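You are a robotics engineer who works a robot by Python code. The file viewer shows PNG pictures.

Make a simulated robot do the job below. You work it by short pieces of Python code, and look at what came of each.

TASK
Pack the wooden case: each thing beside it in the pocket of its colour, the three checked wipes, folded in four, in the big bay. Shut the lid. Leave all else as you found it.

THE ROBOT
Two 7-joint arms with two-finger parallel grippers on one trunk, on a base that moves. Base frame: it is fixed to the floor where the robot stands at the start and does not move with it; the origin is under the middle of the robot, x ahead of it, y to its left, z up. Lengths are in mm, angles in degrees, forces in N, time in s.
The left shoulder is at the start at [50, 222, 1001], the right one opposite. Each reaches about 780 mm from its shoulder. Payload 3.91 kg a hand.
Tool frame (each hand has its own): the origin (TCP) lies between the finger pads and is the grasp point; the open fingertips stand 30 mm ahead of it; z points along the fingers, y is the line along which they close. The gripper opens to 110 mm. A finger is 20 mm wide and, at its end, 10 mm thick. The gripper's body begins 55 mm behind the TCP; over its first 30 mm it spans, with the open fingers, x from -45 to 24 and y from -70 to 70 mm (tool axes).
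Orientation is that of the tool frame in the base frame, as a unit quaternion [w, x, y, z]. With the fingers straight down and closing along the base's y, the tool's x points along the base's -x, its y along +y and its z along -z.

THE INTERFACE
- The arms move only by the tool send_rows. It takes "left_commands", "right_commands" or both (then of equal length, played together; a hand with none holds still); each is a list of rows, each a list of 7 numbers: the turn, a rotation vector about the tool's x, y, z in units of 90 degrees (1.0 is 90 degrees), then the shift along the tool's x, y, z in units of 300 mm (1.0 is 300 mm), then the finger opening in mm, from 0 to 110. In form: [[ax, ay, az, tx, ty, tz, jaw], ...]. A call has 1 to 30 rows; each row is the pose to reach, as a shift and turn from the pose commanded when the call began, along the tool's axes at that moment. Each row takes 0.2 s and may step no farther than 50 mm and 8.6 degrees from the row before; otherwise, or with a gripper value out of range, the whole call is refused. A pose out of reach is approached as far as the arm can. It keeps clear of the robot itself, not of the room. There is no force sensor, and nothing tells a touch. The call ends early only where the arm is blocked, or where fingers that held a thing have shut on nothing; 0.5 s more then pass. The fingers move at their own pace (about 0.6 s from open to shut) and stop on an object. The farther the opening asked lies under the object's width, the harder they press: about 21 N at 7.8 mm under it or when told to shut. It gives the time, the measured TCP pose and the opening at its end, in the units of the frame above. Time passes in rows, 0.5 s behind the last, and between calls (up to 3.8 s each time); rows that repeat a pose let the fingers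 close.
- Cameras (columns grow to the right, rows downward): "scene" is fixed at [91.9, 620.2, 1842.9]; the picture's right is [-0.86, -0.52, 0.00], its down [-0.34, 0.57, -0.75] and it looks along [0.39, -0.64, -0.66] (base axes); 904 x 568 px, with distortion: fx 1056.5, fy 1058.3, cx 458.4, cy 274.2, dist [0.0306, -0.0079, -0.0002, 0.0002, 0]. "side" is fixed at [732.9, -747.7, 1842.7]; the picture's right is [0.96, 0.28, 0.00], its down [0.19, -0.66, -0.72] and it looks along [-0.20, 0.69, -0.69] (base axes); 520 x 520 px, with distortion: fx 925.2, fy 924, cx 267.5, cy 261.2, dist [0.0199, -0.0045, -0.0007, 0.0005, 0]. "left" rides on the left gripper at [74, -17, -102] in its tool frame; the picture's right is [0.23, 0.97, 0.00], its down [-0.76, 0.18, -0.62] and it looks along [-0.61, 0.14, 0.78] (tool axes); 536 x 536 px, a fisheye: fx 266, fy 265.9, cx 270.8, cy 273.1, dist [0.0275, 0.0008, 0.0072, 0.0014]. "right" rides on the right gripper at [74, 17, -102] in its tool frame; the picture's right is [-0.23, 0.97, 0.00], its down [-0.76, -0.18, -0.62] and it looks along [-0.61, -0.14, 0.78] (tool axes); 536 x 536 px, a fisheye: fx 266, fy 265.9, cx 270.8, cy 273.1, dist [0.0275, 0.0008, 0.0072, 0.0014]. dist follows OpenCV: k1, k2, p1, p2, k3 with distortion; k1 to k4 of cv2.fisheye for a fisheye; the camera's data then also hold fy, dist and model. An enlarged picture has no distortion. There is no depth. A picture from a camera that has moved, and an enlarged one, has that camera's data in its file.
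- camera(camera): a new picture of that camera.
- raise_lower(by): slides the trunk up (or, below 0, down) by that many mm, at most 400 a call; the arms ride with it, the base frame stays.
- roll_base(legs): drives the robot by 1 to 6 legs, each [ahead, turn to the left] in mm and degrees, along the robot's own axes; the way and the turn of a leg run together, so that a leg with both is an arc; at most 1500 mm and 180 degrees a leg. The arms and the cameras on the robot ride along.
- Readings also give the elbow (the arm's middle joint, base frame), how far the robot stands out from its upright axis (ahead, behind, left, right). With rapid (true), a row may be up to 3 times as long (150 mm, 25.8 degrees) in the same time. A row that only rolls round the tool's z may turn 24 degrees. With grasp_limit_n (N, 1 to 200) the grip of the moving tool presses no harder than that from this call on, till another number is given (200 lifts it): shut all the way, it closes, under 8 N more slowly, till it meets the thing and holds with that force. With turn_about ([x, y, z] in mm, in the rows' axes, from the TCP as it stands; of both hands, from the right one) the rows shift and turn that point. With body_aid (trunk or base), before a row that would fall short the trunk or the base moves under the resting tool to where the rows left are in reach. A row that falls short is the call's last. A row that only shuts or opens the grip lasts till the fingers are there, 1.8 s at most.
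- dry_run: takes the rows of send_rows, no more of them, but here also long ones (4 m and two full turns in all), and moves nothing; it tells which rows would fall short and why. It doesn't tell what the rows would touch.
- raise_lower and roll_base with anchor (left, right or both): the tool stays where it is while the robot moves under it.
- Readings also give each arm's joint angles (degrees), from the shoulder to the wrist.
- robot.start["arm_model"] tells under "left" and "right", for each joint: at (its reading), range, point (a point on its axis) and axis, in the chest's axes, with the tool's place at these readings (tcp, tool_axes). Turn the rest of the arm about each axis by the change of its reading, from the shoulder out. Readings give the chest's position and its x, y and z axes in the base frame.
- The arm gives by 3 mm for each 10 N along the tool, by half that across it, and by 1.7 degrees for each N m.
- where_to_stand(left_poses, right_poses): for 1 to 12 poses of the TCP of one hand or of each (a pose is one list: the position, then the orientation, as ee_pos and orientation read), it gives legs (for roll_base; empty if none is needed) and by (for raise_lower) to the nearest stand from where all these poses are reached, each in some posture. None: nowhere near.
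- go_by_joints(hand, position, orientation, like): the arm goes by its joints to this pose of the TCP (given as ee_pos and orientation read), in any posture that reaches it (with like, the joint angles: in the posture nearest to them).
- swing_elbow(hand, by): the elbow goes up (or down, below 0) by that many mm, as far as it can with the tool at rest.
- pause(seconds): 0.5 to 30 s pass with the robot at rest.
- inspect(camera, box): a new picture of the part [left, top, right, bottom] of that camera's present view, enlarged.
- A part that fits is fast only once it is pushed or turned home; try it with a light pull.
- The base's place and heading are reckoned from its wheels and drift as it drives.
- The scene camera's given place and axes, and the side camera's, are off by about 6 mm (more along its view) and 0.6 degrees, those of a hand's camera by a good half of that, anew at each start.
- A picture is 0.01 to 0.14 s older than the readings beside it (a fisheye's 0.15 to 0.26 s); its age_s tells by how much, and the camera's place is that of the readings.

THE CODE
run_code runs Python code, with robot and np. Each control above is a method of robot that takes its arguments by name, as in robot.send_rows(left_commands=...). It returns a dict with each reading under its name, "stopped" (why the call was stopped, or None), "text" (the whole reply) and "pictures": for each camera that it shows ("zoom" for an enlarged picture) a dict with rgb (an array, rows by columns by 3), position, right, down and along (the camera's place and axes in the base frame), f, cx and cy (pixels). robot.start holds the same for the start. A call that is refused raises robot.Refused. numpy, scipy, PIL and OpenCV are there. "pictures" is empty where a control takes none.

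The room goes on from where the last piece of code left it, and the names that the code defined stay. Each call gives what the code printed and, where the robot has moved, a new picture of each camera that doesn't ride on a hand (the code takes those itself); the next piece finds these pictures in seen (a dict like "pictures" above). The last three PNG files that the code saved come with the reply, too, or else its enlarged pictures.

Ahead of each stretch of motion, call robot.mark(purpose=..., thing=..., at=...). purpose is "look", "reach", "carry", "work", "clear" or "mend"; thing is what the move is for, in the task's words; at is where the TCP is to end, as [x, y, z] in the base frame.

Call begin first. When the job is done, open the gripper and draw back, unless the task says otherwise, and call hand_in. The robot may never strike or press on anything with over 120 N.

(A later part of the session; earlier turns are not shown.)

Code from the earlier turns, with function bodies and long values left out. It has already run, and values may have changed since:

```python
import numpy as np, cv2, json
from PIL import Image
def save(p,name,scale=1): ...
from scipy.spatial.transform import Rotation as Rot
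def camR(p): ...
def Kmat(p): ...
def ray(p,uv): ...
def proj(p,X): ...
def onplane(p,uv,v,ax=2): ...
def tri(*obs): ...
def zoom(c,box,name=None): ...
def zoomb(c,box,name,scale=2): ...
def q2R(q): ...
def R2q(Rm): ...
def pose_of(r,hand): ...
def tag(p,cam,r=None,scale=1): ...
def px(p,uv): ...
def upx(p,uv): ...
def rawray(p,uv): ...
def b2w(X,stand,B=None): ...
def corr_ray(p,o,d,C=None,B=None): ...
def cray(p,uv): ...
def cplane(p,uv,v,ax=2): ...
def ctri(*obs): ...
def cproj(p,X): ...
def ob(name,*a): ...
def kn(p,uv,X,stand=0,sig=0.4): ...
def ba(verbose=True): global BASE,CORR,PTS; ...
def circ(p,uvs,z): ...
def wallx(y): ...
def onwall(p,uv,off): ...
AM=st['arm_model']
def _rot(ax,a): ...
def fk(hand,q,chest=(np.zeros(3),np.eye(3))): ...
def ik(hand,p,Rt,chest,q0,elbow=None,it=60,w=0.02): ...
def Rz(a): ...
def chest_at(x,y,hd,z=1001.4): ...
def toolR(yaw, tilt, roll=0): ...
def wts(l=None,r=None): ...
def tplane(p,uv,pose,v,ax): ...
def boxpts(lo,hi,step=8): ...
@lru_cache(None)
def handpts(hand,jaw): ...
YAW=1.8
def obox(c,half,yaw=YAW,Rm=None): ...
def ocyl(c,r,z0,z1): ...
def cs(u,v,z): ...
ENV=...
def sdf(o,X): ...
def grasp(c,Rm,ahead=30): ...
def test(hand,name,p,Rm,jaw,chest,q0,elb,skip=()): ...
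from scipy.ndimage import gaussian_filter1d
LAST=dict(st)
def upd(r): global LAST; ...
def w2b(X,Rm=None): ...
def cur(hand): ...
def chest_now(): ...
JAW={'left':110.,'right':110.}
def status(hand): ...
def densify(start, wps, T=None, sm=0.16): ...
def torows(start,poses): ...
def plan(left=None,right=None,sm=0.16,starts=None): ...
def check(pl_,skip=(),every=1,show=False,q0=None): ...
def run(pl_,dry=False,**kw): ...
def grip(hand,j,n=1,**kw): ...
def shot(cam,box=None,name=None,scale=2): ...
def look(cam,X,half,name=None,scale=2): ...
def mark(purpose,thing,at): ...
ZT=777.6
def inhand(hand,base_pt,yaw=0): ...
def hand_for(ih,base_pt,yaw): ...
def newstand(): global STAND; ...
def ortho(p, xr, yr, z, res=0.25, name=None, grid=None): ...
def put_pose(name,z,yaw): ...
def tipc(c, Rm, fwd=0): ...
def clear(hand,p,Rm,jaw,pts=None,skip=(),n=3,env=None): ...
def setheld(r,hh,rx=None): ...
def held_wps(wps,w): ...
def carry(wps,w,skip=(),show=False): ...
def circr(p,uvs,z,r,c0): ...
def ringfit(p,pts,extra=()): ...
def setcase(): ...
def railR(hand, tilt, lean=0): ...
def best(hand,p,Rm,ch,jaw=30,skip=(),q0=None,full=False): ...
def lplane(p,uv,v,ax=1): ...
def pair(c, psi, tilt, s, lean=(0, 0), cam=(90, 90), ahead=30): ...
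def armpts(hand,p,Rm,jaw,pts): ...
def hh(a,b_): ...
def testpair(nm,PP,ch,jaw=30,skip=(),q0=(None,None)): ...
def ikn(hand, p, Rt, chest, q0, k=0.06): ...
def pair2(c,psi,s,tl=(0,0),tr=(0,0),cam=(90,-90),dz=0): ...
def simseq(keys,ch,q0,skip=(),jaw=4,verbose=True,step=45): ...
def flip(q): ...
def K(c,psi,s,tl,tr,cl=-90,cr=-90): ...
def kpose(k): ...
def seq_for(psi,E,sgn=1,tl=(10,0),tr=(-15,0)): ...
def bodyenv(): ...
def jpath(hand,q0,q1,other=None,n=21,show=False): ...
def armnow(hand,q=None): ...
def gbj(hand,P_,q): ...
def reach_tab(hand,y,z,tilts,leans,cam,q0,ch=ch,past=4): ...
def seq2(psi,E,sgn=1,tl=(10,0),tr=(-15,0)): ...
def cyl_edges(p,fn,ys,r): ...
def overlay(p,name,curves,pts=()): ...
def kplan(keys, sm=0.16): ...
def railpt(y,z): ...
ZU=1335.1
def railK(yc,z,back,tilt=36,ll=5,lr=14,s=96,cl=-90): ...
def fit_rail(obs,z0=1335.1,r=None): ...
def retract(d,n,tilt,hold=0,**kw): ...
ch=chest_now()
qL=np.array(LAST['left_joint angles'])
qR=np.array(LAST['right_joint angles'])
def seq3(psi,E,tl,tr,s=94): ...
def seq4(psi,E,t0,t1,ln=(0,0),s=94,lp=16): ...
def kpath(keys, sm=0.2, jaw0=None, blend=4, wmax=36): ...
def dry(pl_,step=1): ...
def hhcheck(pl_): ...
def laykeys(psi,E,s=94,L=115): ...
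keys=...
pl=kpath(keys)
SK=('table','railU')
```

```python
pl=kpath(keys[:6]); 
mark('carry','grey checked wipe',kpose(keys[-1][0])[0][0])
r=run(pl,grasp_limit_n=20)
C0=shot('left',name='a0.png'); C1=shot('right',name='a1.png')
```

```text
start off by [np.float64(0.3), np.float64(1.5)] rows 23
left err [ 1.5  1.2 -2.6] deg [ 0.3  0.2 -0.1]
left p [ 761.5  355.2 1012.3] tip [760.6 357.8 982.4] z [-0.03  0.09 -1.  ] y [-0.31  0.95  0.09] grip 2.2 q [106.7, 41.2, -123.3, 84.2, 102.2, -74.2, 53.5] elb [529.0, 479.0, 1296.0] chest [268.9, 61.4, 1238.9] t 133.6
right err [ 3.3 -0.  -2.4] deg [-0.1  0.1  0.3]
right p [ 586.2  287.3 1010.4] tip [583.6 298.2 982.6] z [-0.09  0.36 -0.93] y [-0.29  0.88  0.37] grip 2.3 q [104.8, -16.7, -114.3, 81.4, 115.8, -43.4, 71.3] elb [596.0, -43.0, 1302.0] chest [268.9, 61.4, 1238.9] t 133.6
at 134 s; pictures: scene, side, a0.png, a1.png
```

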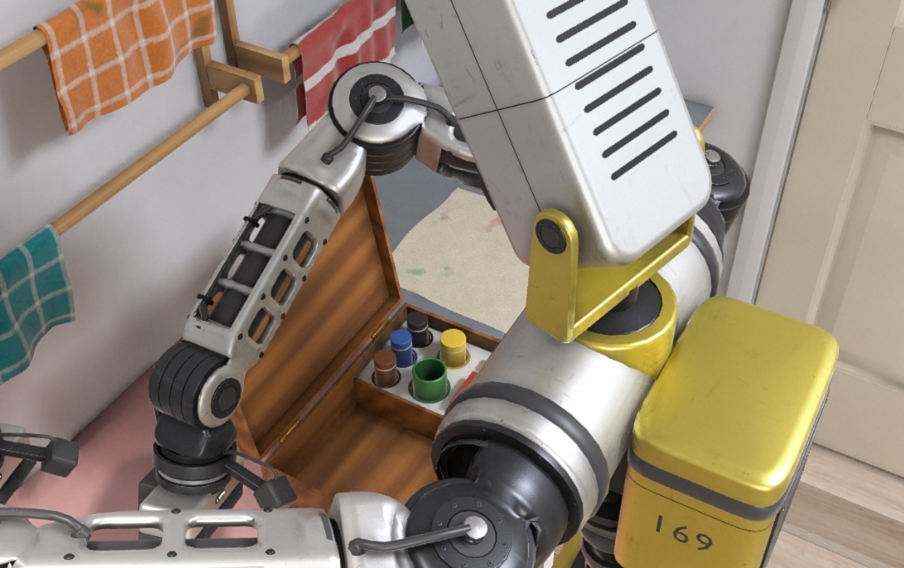

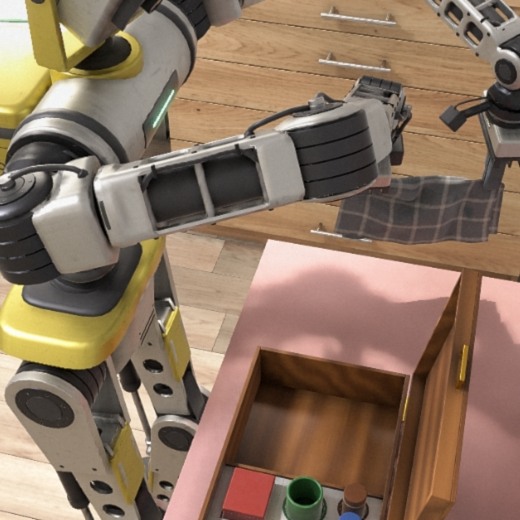

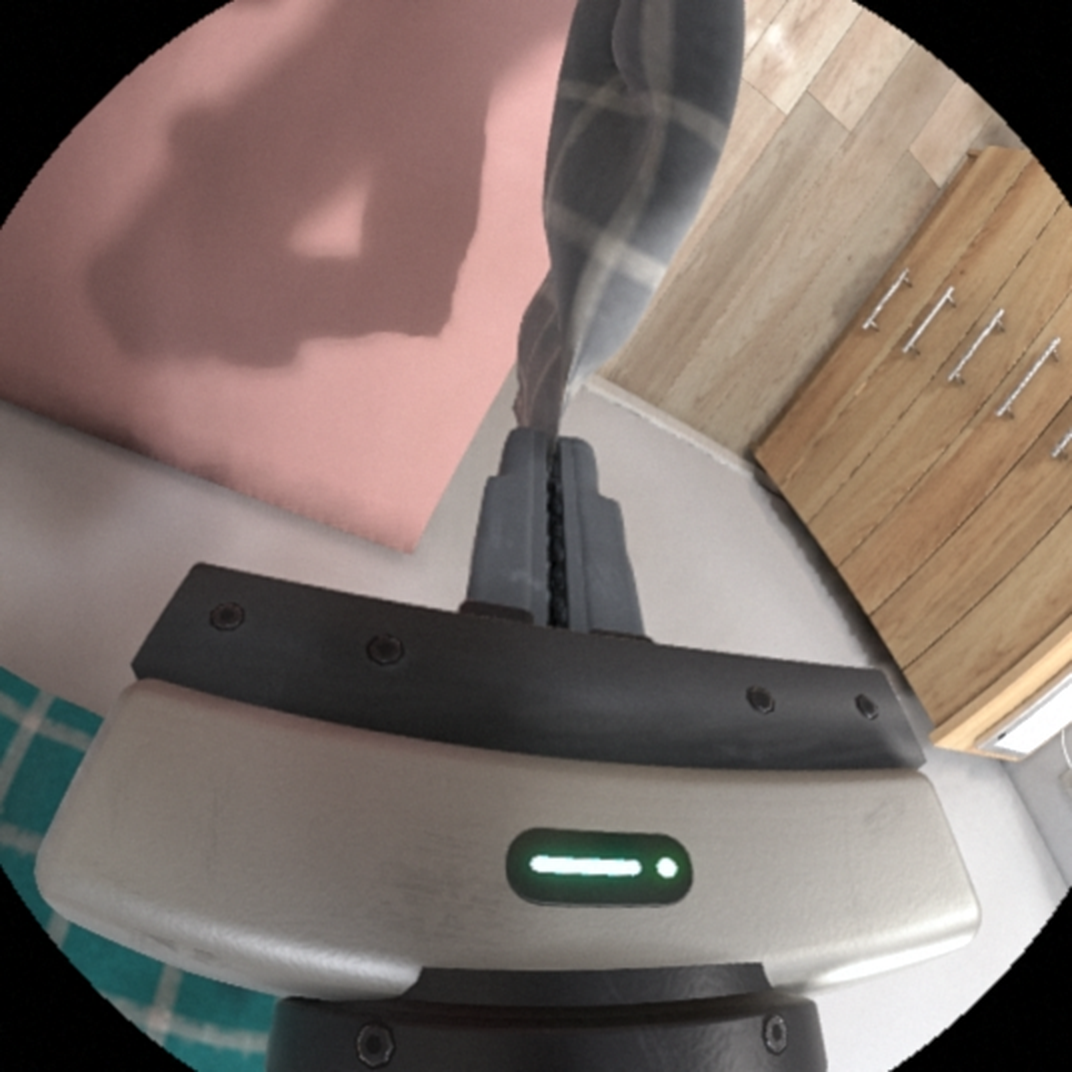

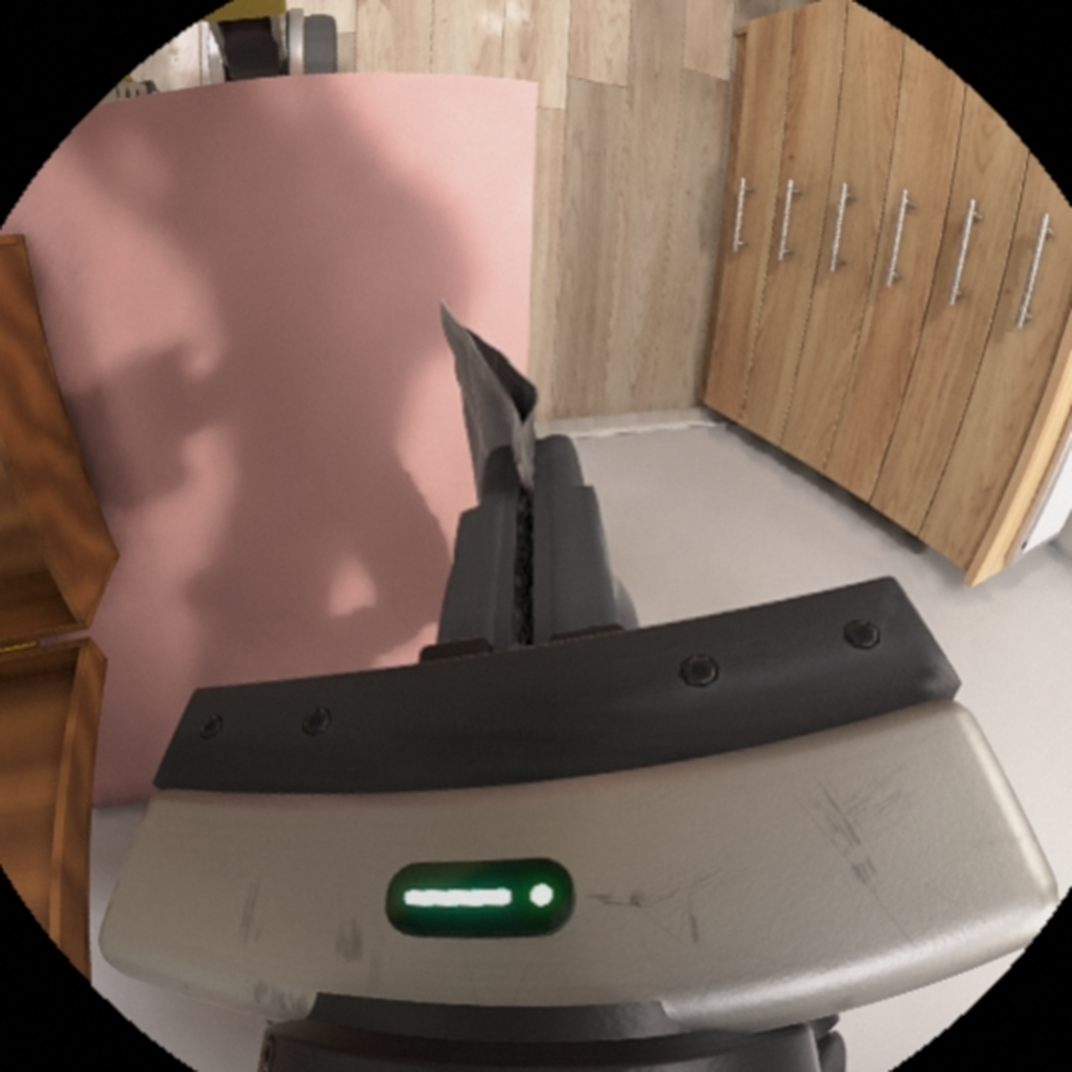

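```python
C2=shot('side',[320,130,520,290],'a0.png')
print(cproj(C2,np.array([[583,298,982.6],[760,358,982.4],[583,300,870],[760,358,870]])))
```

```text
[[223.77 409.09]
 [884.14 392.36]
 [195.5  698.18]
 [818.66 684.78]]
at 134 s; pictures: a0.png
```

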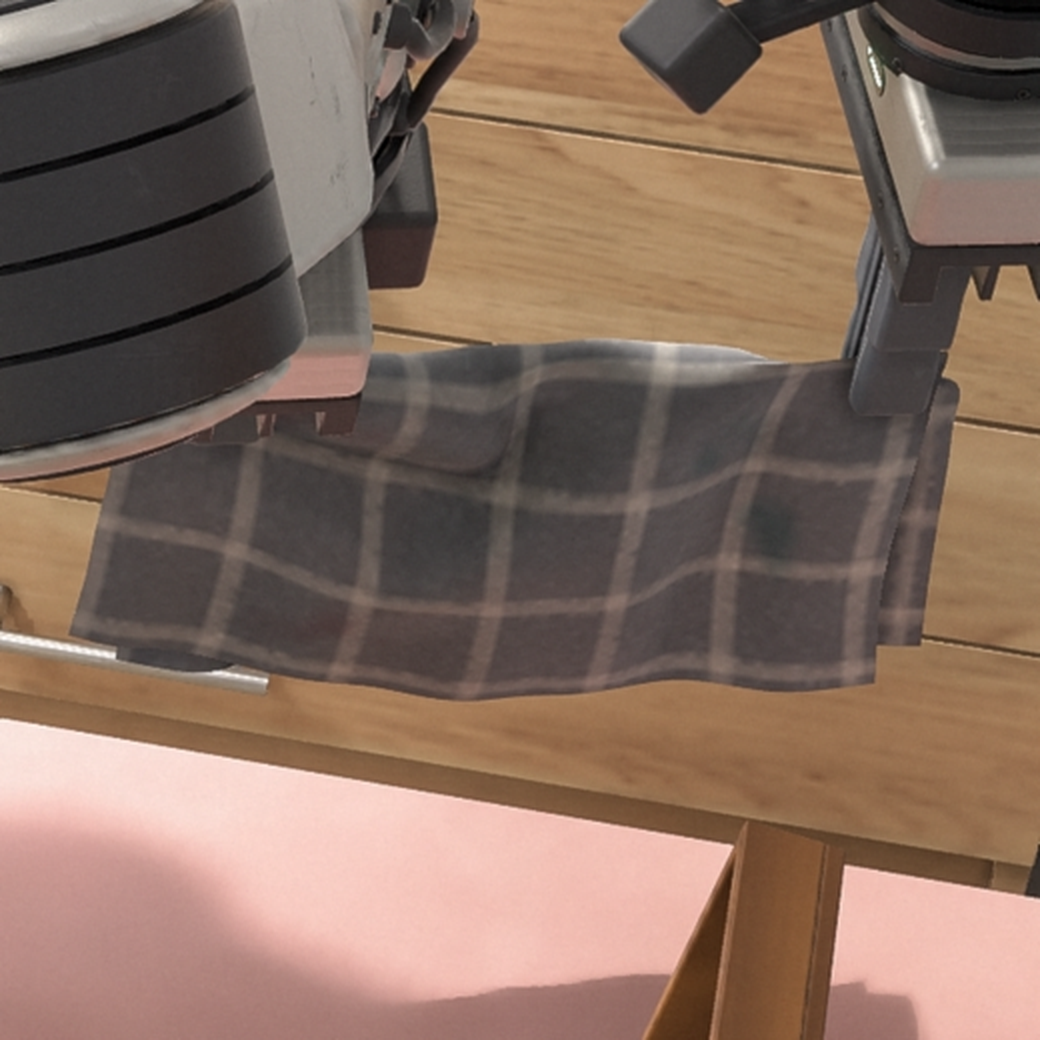

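```python
lk=laykeys(-76,(578,218),s=95.5)
k0=keys[5][0].copy(); k0[:3]+=[2.4,0.6,-2.5]
keys2=[(k0,0,0)]+lk[1:]
pl=kpath(keys2); hhcheck(pl)
r=run(pl)
C0=shot('left',name='a0.png'); C1=shot('right',name='a1.png'); C2=shot('side',[270,200,520,400],'a2.png')
```

```text
start off by [np.float64(1.1), np.float64(1.1)] rows 15
hand-hand (np.float64(46.0), 0) margins {'left': (np.float64(24.0), 'j3', 0), 'right': (np.float64(6.0), 'j2', 0)} clear {'left': (27.4, 'drum', 'teal', 12), 'right': (13.4, 'body', 'cL', 14)} end q {'left': array([  74.,    5., -118.,   42.,   93.,  -68.,   54.]), 'right': array([  78.,   -3., -125.,   81.,   87.,  -40.,   75.])}
left err [ 0.3 -0.3  2.2] deg [0.1 0.1 0.2]
left p [796.7 212.1 815.5] tip [795.1 218.3 786.2] z [-0.05  0.2  -0.98] y [-0.24  0.95  0.21] grip 2.5 q [74.1, 4.5, -118.9, 41.5, 93.9, -67.9, 53.6] elb [593.0, 304.0, 1148.0] chest [268.4, 61.4, 1239.3] t 137.0
right err [-1.1  0.5  0.3] deg [ 0.3 -0.2 -0.5]
right p [610.3 165.3 813.3] tip [608.6 173.  784.4] z [-0.06  0.26 -0.96] y [-0.23  0.94  0.26] grip 2.3 q [79.1, -3.9, -126.9, 81.1, 87.1, -38.0, 76.5] elb [615.0, -110.0, 1172.0] chest [268.4, 61.4, 1239.3] t 137.0
at 137 s; pictures: scene, side, a0.png, a1.png, a2.png
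```

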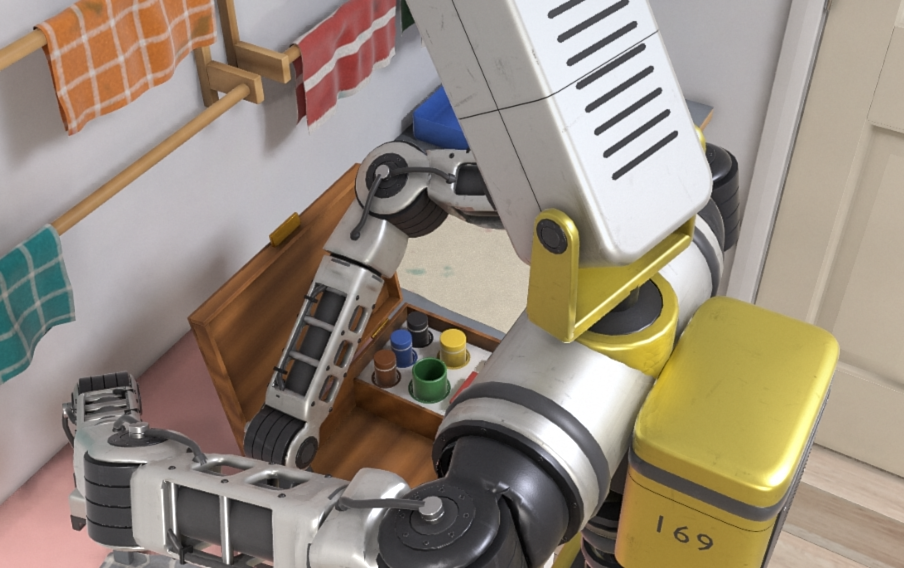

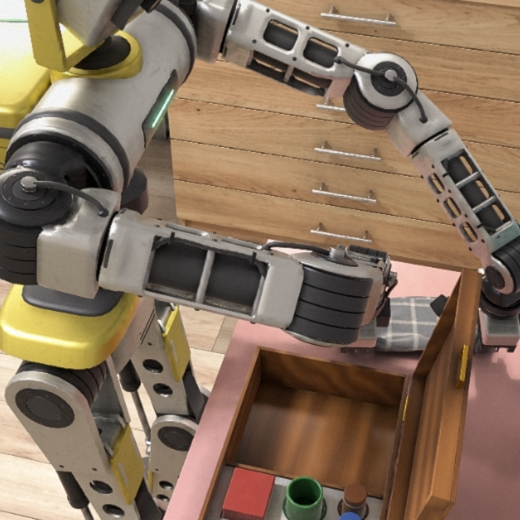

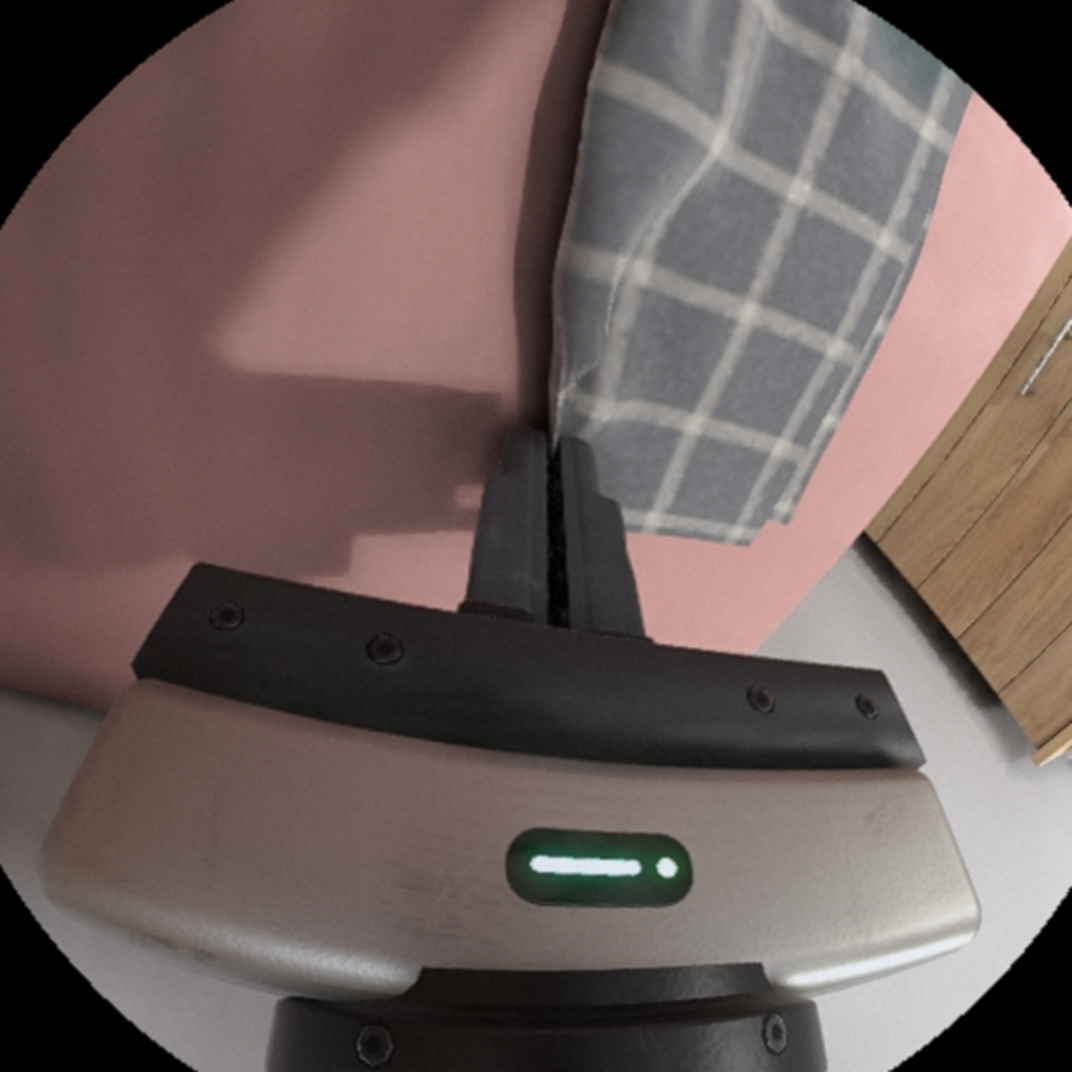

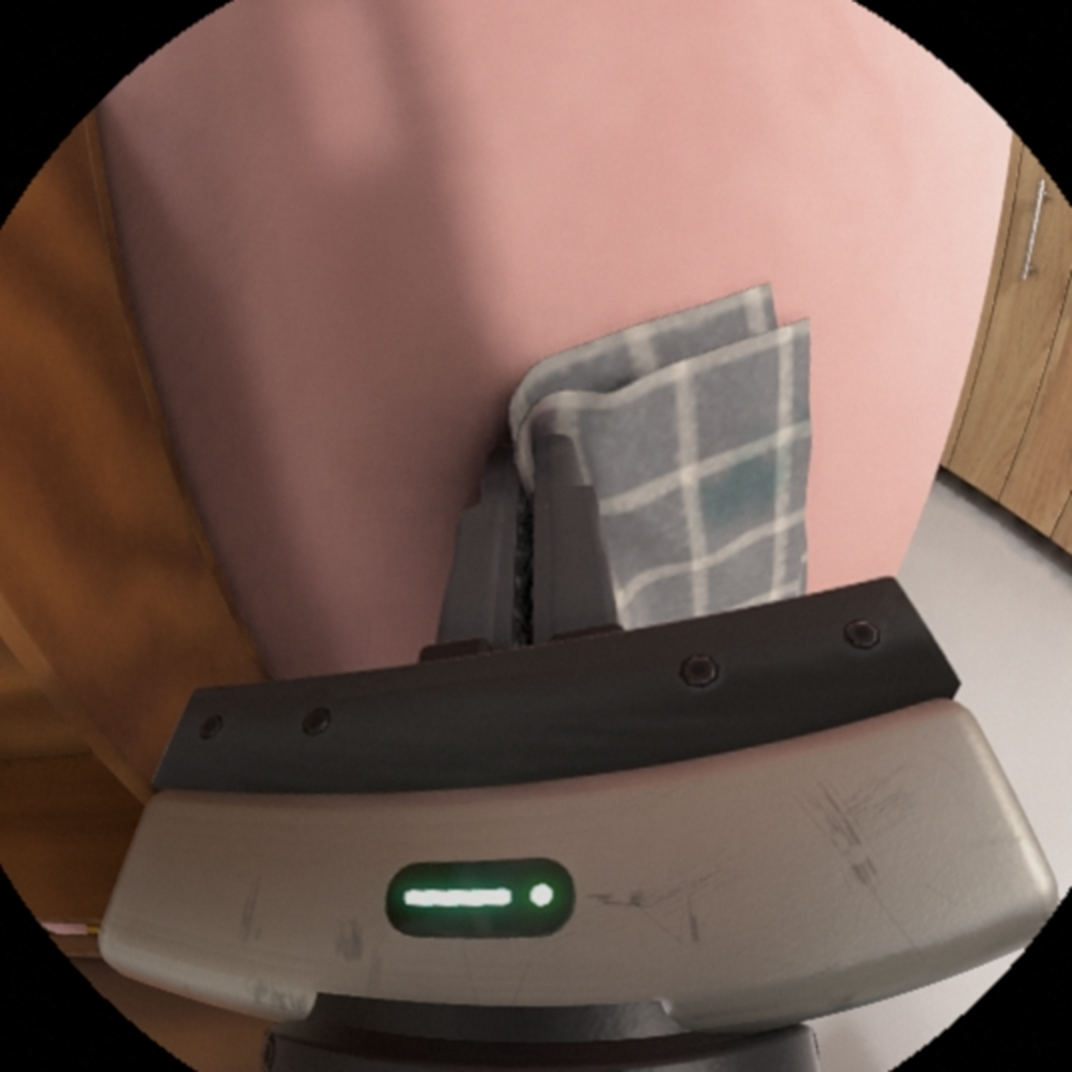

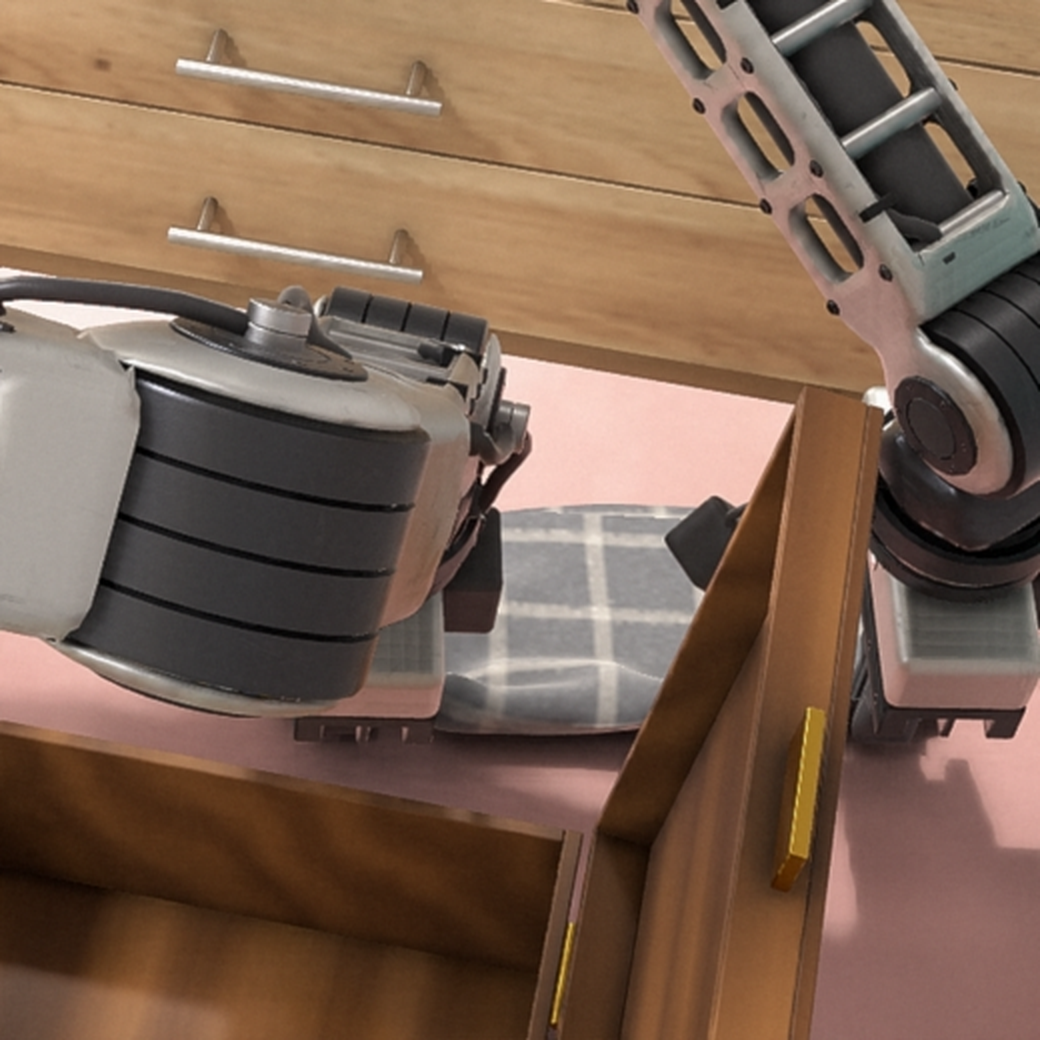

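```python
zc=ZT+2
print('bottom corner',cplane(C1,(768,284),zc),'top corner',cplane(C1,(808,319),zc),'far corners',cplane(C0,(750,545),zc),cplane(C0,(789,522),zc), 'near edge by fold',cplane(C1,(560,355),zc))
psi=-76; E=np.array([578,218,0.]); a=Rz(psi)@[0,1,0]; b_=Rz(psi)@[-1,0,0]
kl=lk[-1][0].copy(); kl[2]+=1.2
k1=kl.copy(); k1[2]+=4
k2=kl.copy(); k2[2]+=30
kup=K(E+a*75+b_*5+[0,0,875],psi+42,84,(0,8),(-5,8),0)
kpre=K(E+a*10+[0,0,835],psi+90,50,(5,7),(5,8),90)
pl=kpath([(kl,4,0),(k1,34,12),(k2,42,90),(kup,42,200),(kpre,42,170)],sm=0.16); SK=('table',); hhcheck(pl); dry(pl)
print([round(x[2]) for x in pl[1]['left']],[round(x[0][2]) for x in pl[1]['left']])
```

```text
bottom corner [556.42 245.61 779.6 ] top corner [566.52 263.85 779.6 ] far corners [801.8  317.47 779.6 ] [786.02 327.49 779.6 ] near edge by fold [577.08 181.03 779.6 ]
start off by [np.float64(1.1), np.float64(1.5)] rows 20
hand-hand (np.float64(35.0), 18) margins {'left': (np.float64(19.0), 'j4', 18), 'right': (np.float64(19.0), 'j2', 16)} clear {'left': (23.9, 'drum', 'teal', 2), 'right': (14.2, 'body', 'cL', 0)} end q {'left': array([  80.,   56., -122.,  125.,   53.,  -55.,    4.]), 'right': array([  83.,   -4., -120.,   91.,   76.,  -53.,   -0.])}
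every row is in reach
[8, 26, 37, 42, 42, 42, 42, 42, 42, 42, 42, 42, 42, 42, 42, 42, 42, 42, 42, 42] [816, 820, 830, 843, 853, 862, 870, 878, 886, 894, 900, 899, 894, 889, 883, 877, 871, 867, 865, 865]
at 137 s; pictures: scene, side
```

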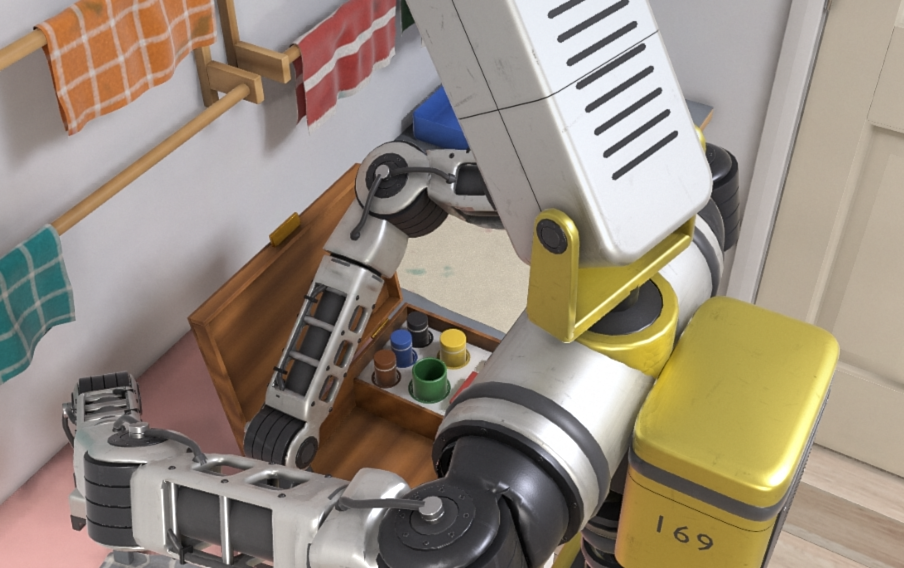

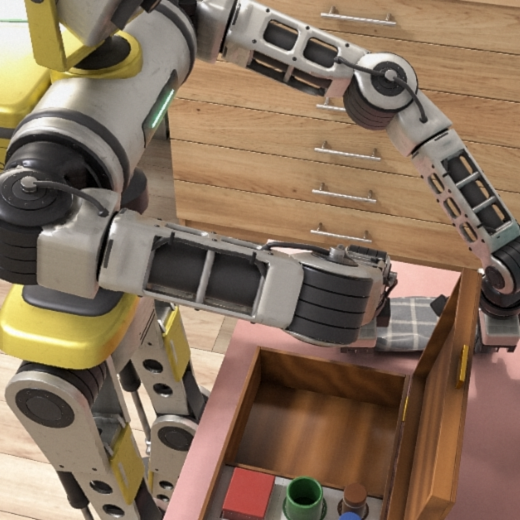

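```python
kpre=K(np.array([573,203,835.])+a*15,16,48,(5,7),(5,9),90)
k1[2]=kl[2]+3
pl=kpath([(kl,24,0),(k1,36,8),(k2,42,90),(kup,42,200),(kpre,42,170)],sm=0.16); hhcheck(pl)
mark('reach','grey checked wipe',kpose(kpre)[0][0]-[0,0,55])
r=run(pl)
C0=shot('left',name='a0.png'); C1=shot('right',name='a1.png')
```

```text
start off by [np.float64(1.1), np.float64(1.5)] rows 21
hand-hand (np.float64(33.0), 18) margins {'left': (np.float64(18.0), 'j4', 19), 'right': (np.float64(20.0), 'j2', 0)} clear {'left': (24.2, 'drum', 'teal', 3), 'right': (14.1, 'body', 'cL', 0)} end q {'left': array([  79.,   53., -121.,  126.,   52.,  -57.,    9.]), 'right': array([  83.,   -1., -120.,   94.,   75.,  -51.,   -3.])}
left err [-0.8  0.7 -2.4] deg [-0.2 -0.2  0. ]
left p [570.1 256.2 862.3] tip [573.7 253.3 832.7] z [ 0.12 -0.1  -0.99] y [0.96 0.28 0.09] grip 41.6 q [79.8, 52.7, -123.1, 125.6, 50.7, -55.6, 10.5] elb [488.0, 520.0, 1195.0] chest [269.0, 61.4, 1239.6] t 141.6
right err [ 0.7 -0.3 -1.1] deg [-0.2  0.3  0.2]
right p [600.3 155.  863.4] tip [601.4 160.1 833.9] z [ 0.03  0.17 -0.98] y [-0.96 -0.28 -0.08] grip 40.9 q [88.5, -4.4, -126.1, 93.1, 80.5, -45.0, -1.7] elb [622.0, -107.0, 1220.0] chest [269.0, 61.4, 1239.6] t 141.6
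at 142 s; pictures: scene, side, a0.png, a1.png
```

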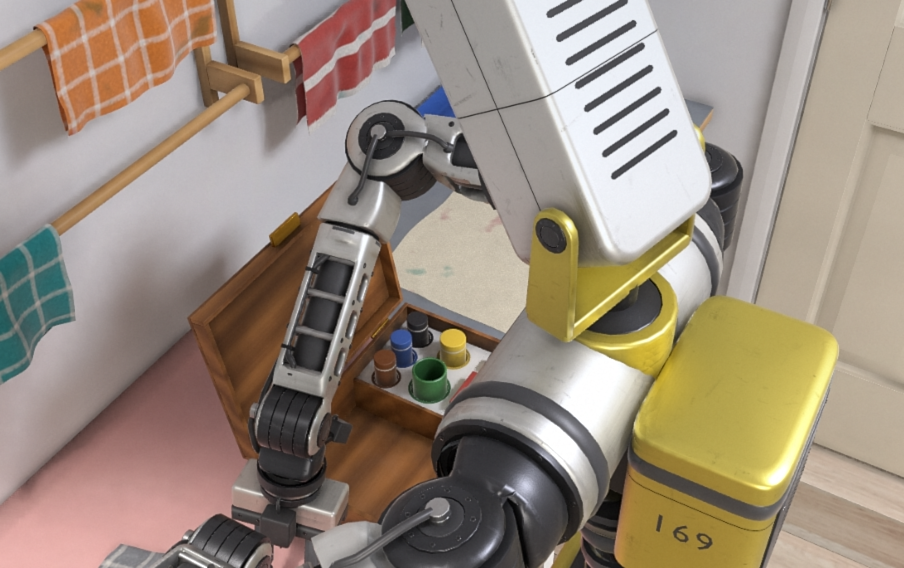

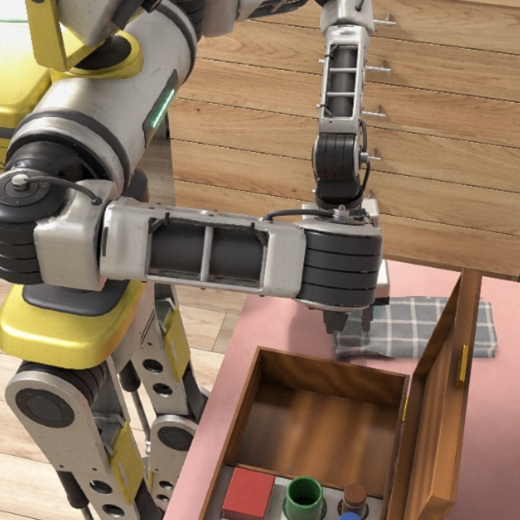

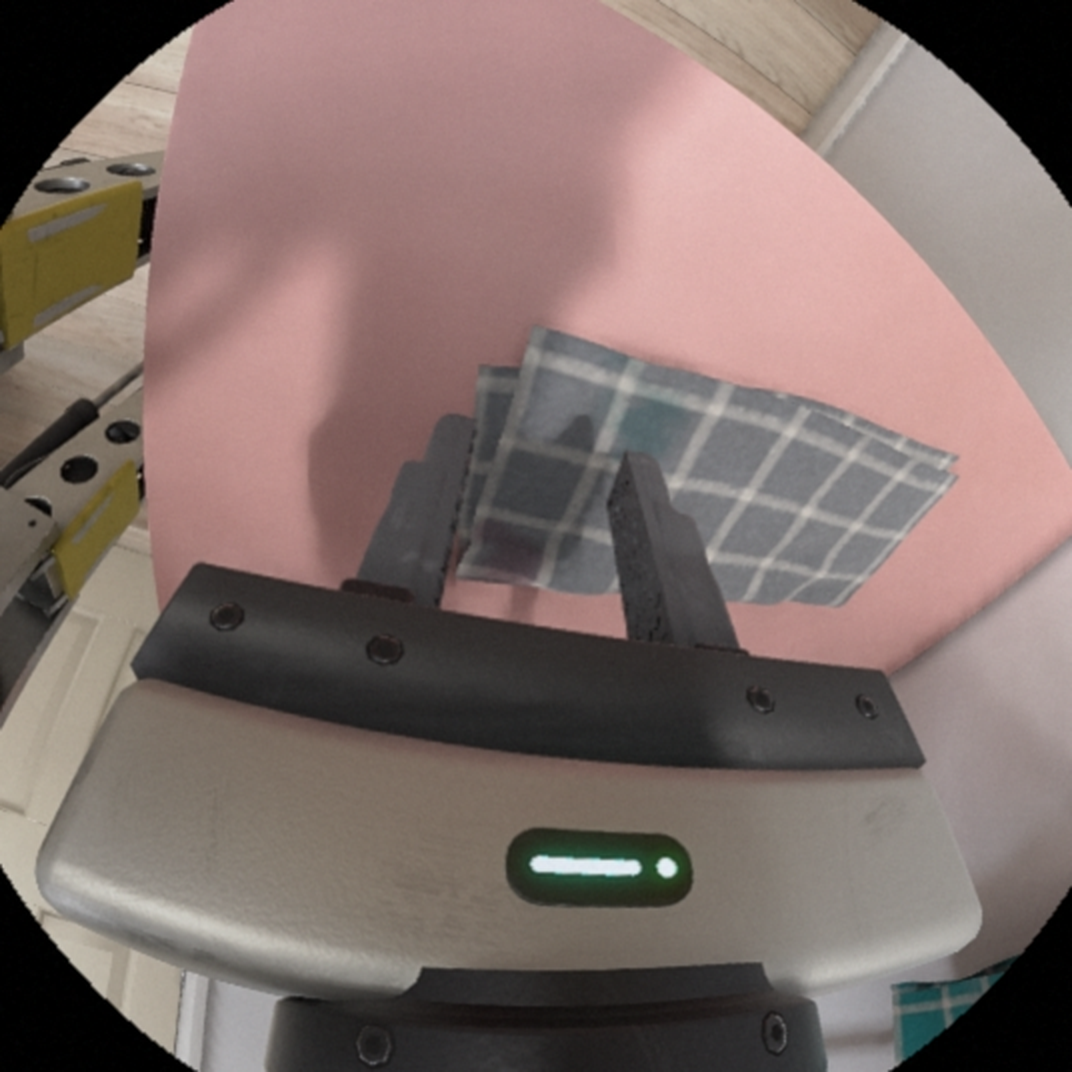

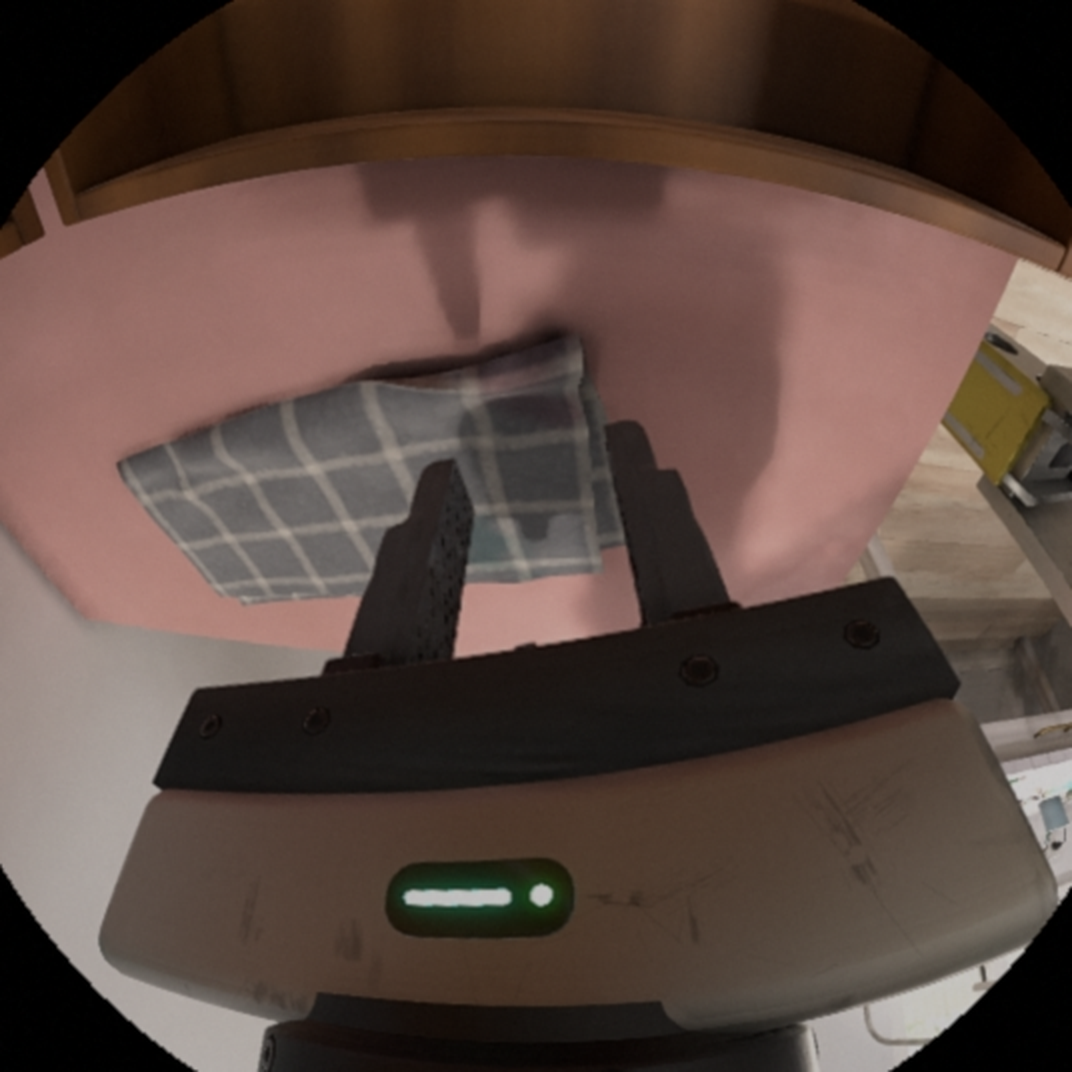

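```python
D0=look('left',[585,215,780],100); D1=look('right',[590,190,780],100,'a2.png')
i0=ortho(D0,(540,660),(120,290),ZT+2,0.2,None,10); i1=ortho(D1,(540,660),(120,290),ZT+2,0.2,None,10)
Image.fromarray(i0).save('a0.png'); Image.fromarray(i1).save('a1.png')
print(ctri((C0,(535,326)),(C1,(600,572))), ctri((C0,(458,577)),(C1,(578,335))), ctri((C0,(838,606)),(C1,(120,464))))
```

```text
(array([565.9, 270.7, 778.7]), [1.5, 1.5]) (array([590.5, 142.3, 784.2]), [0.3, 0.3]) (array([816.9, 209.4, 780.6]), [0.9, 0.9])
at 142 s; pictures: a2.png, a0.png, a1.png
```

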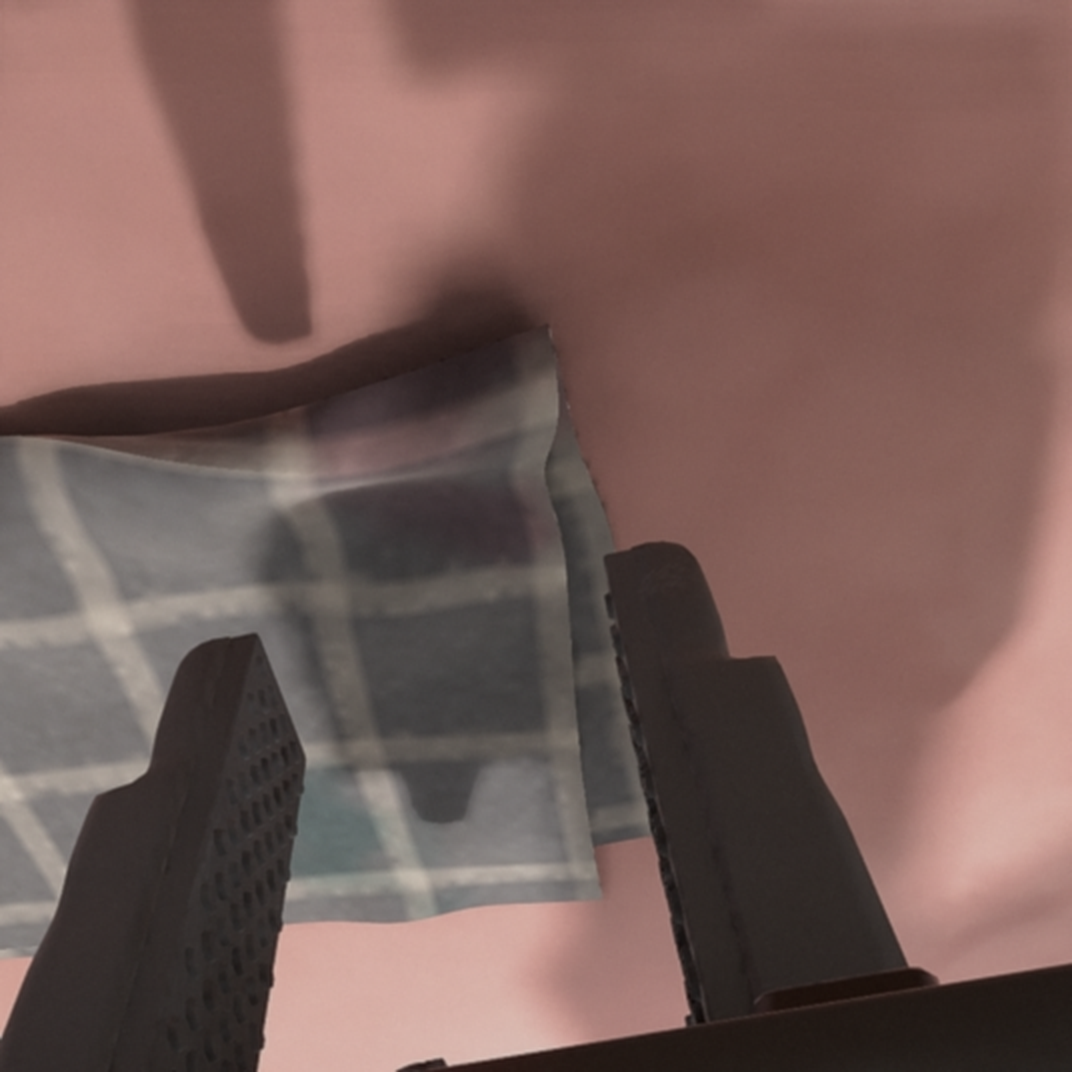

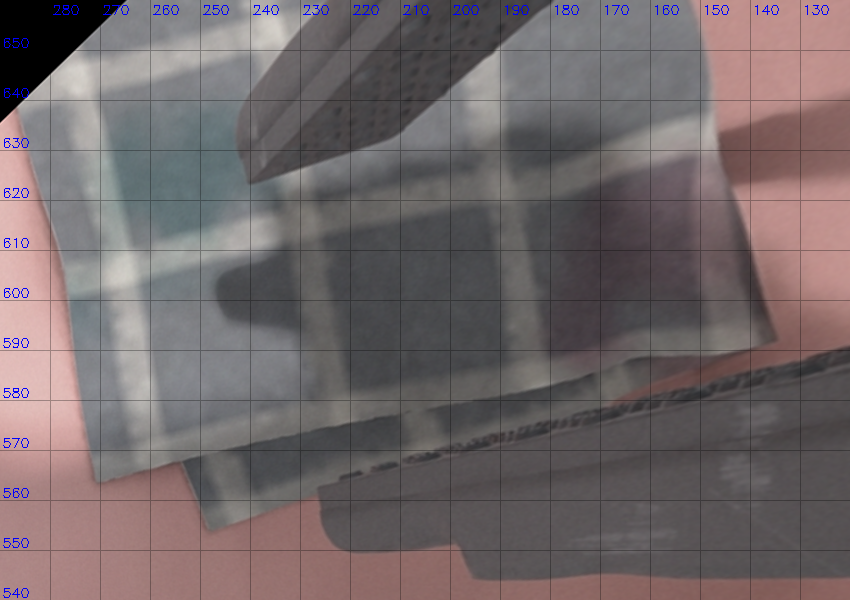

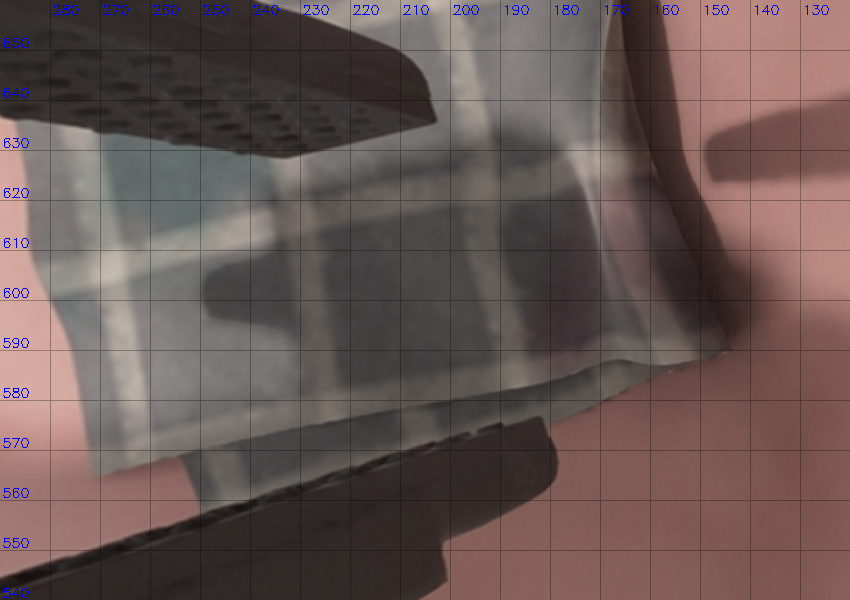

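```python
PSI=18.5; M=np.array([572.3,194.5,0]); ax_=Rz(PSI)@[1,0,0]; SS=44
kg=K(M+ax_*17+[0,0,778.8],PSI,SS,(5,8),(5,10),90)
k0=kpre.copy(); k0[2]-=1.7
km=kg.copy(); km[2]+=14
pl=kpath([(k0,42,0),(km,42,90),(kg,42,35)],sm=0.14,blend=3); hhcheck(pl); dry(pl)
```

```text
start off by [np.float64(1.2), np.float64(1.0)] rows 7
hand-hand (np.float64(28.0), 3) margins {'left': (np.float64(20.0), 'j4', 0), 'right': (np.float64(19.0), 'j2', 0)} clear {'left': (129.0, 'body', 'cL', 6), 'right': (25.3, 'body', 'cL', 6)} end q {'left': array([  69.,   48., -120.,  117.,   44.,  -53.,   15.]), 'right': array([  76.,   -2., -124.,   86.,   72.,  -46.,   -8.])}
every row is in reach
at 142 s; pictures: scene, side
```

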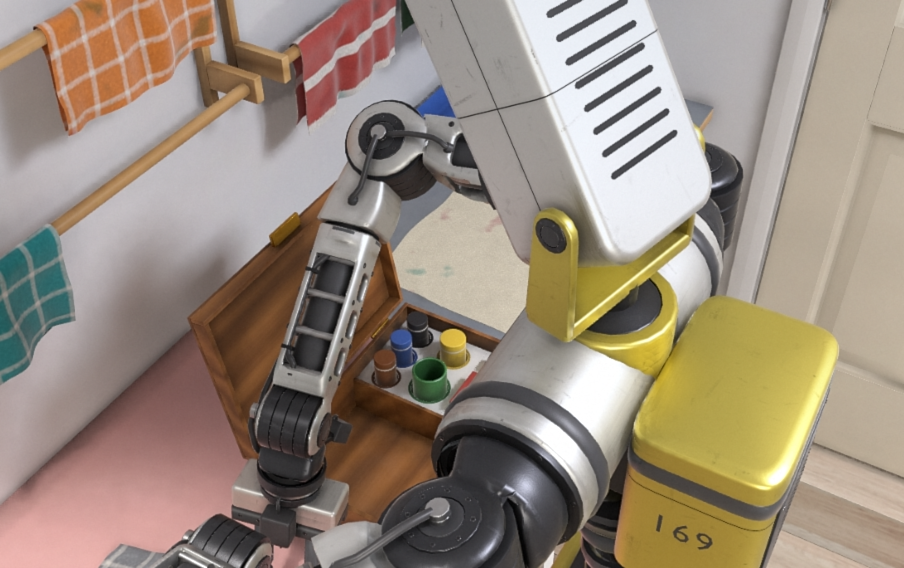

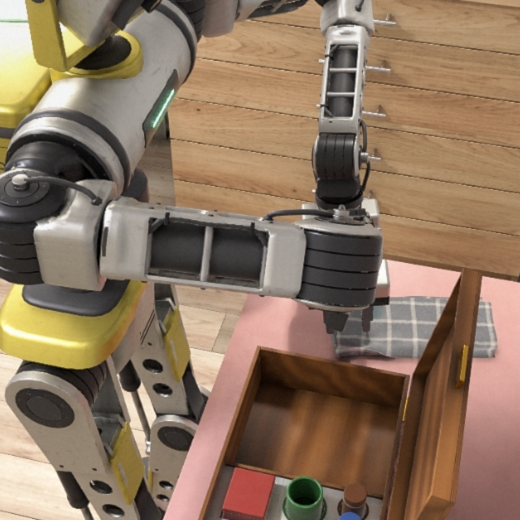

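```python
mark('reach','grey checked wipe',kpose(kg)[0][0])
r=run(pl)
tl_=lambda h: cur(h)[0]+30*cur(h)[1][:,2]
D2=look('left',tl_('left'),70,'a0.png'); D3=look('right',tl_('right'),70,'a1.png')
```

```text
left err [-0.  -0.5  4.7] deg [-0.1  0.2 -0.3]
left p [570.7 244.2 813.1] tip [574.3 241.  783.5] z [ 0.12 -0.11 -0.99] y [0.95 0.31 0.08] grip 41.0 q [71.7, 47.3, -122.5, 117.5, 45.0, -51.4, 15.3] elb [500.0, 502.0, 1162.0] chest [267.8, 61.1, 1239.7] t 143.1
right err [0.7 0.3 5.5] deg [-0.2  0.1  0.3]
right p [602.3 152.7 813.7] tip [603.  158.4 784.3] z [ 0.02  0.19 -0.98] y [-0.94 -0.32 -0.08] grip 40.9 q [79.2, -3.6, -126.7, 85.9, 75.5, -43.3, -7.9] elb [615.0, -111.0, 1172.0] chest [267.8, 61.1, 1239.7] t 143.1
at 143 s; pictures: scene, side, a0.png, a1.png
```

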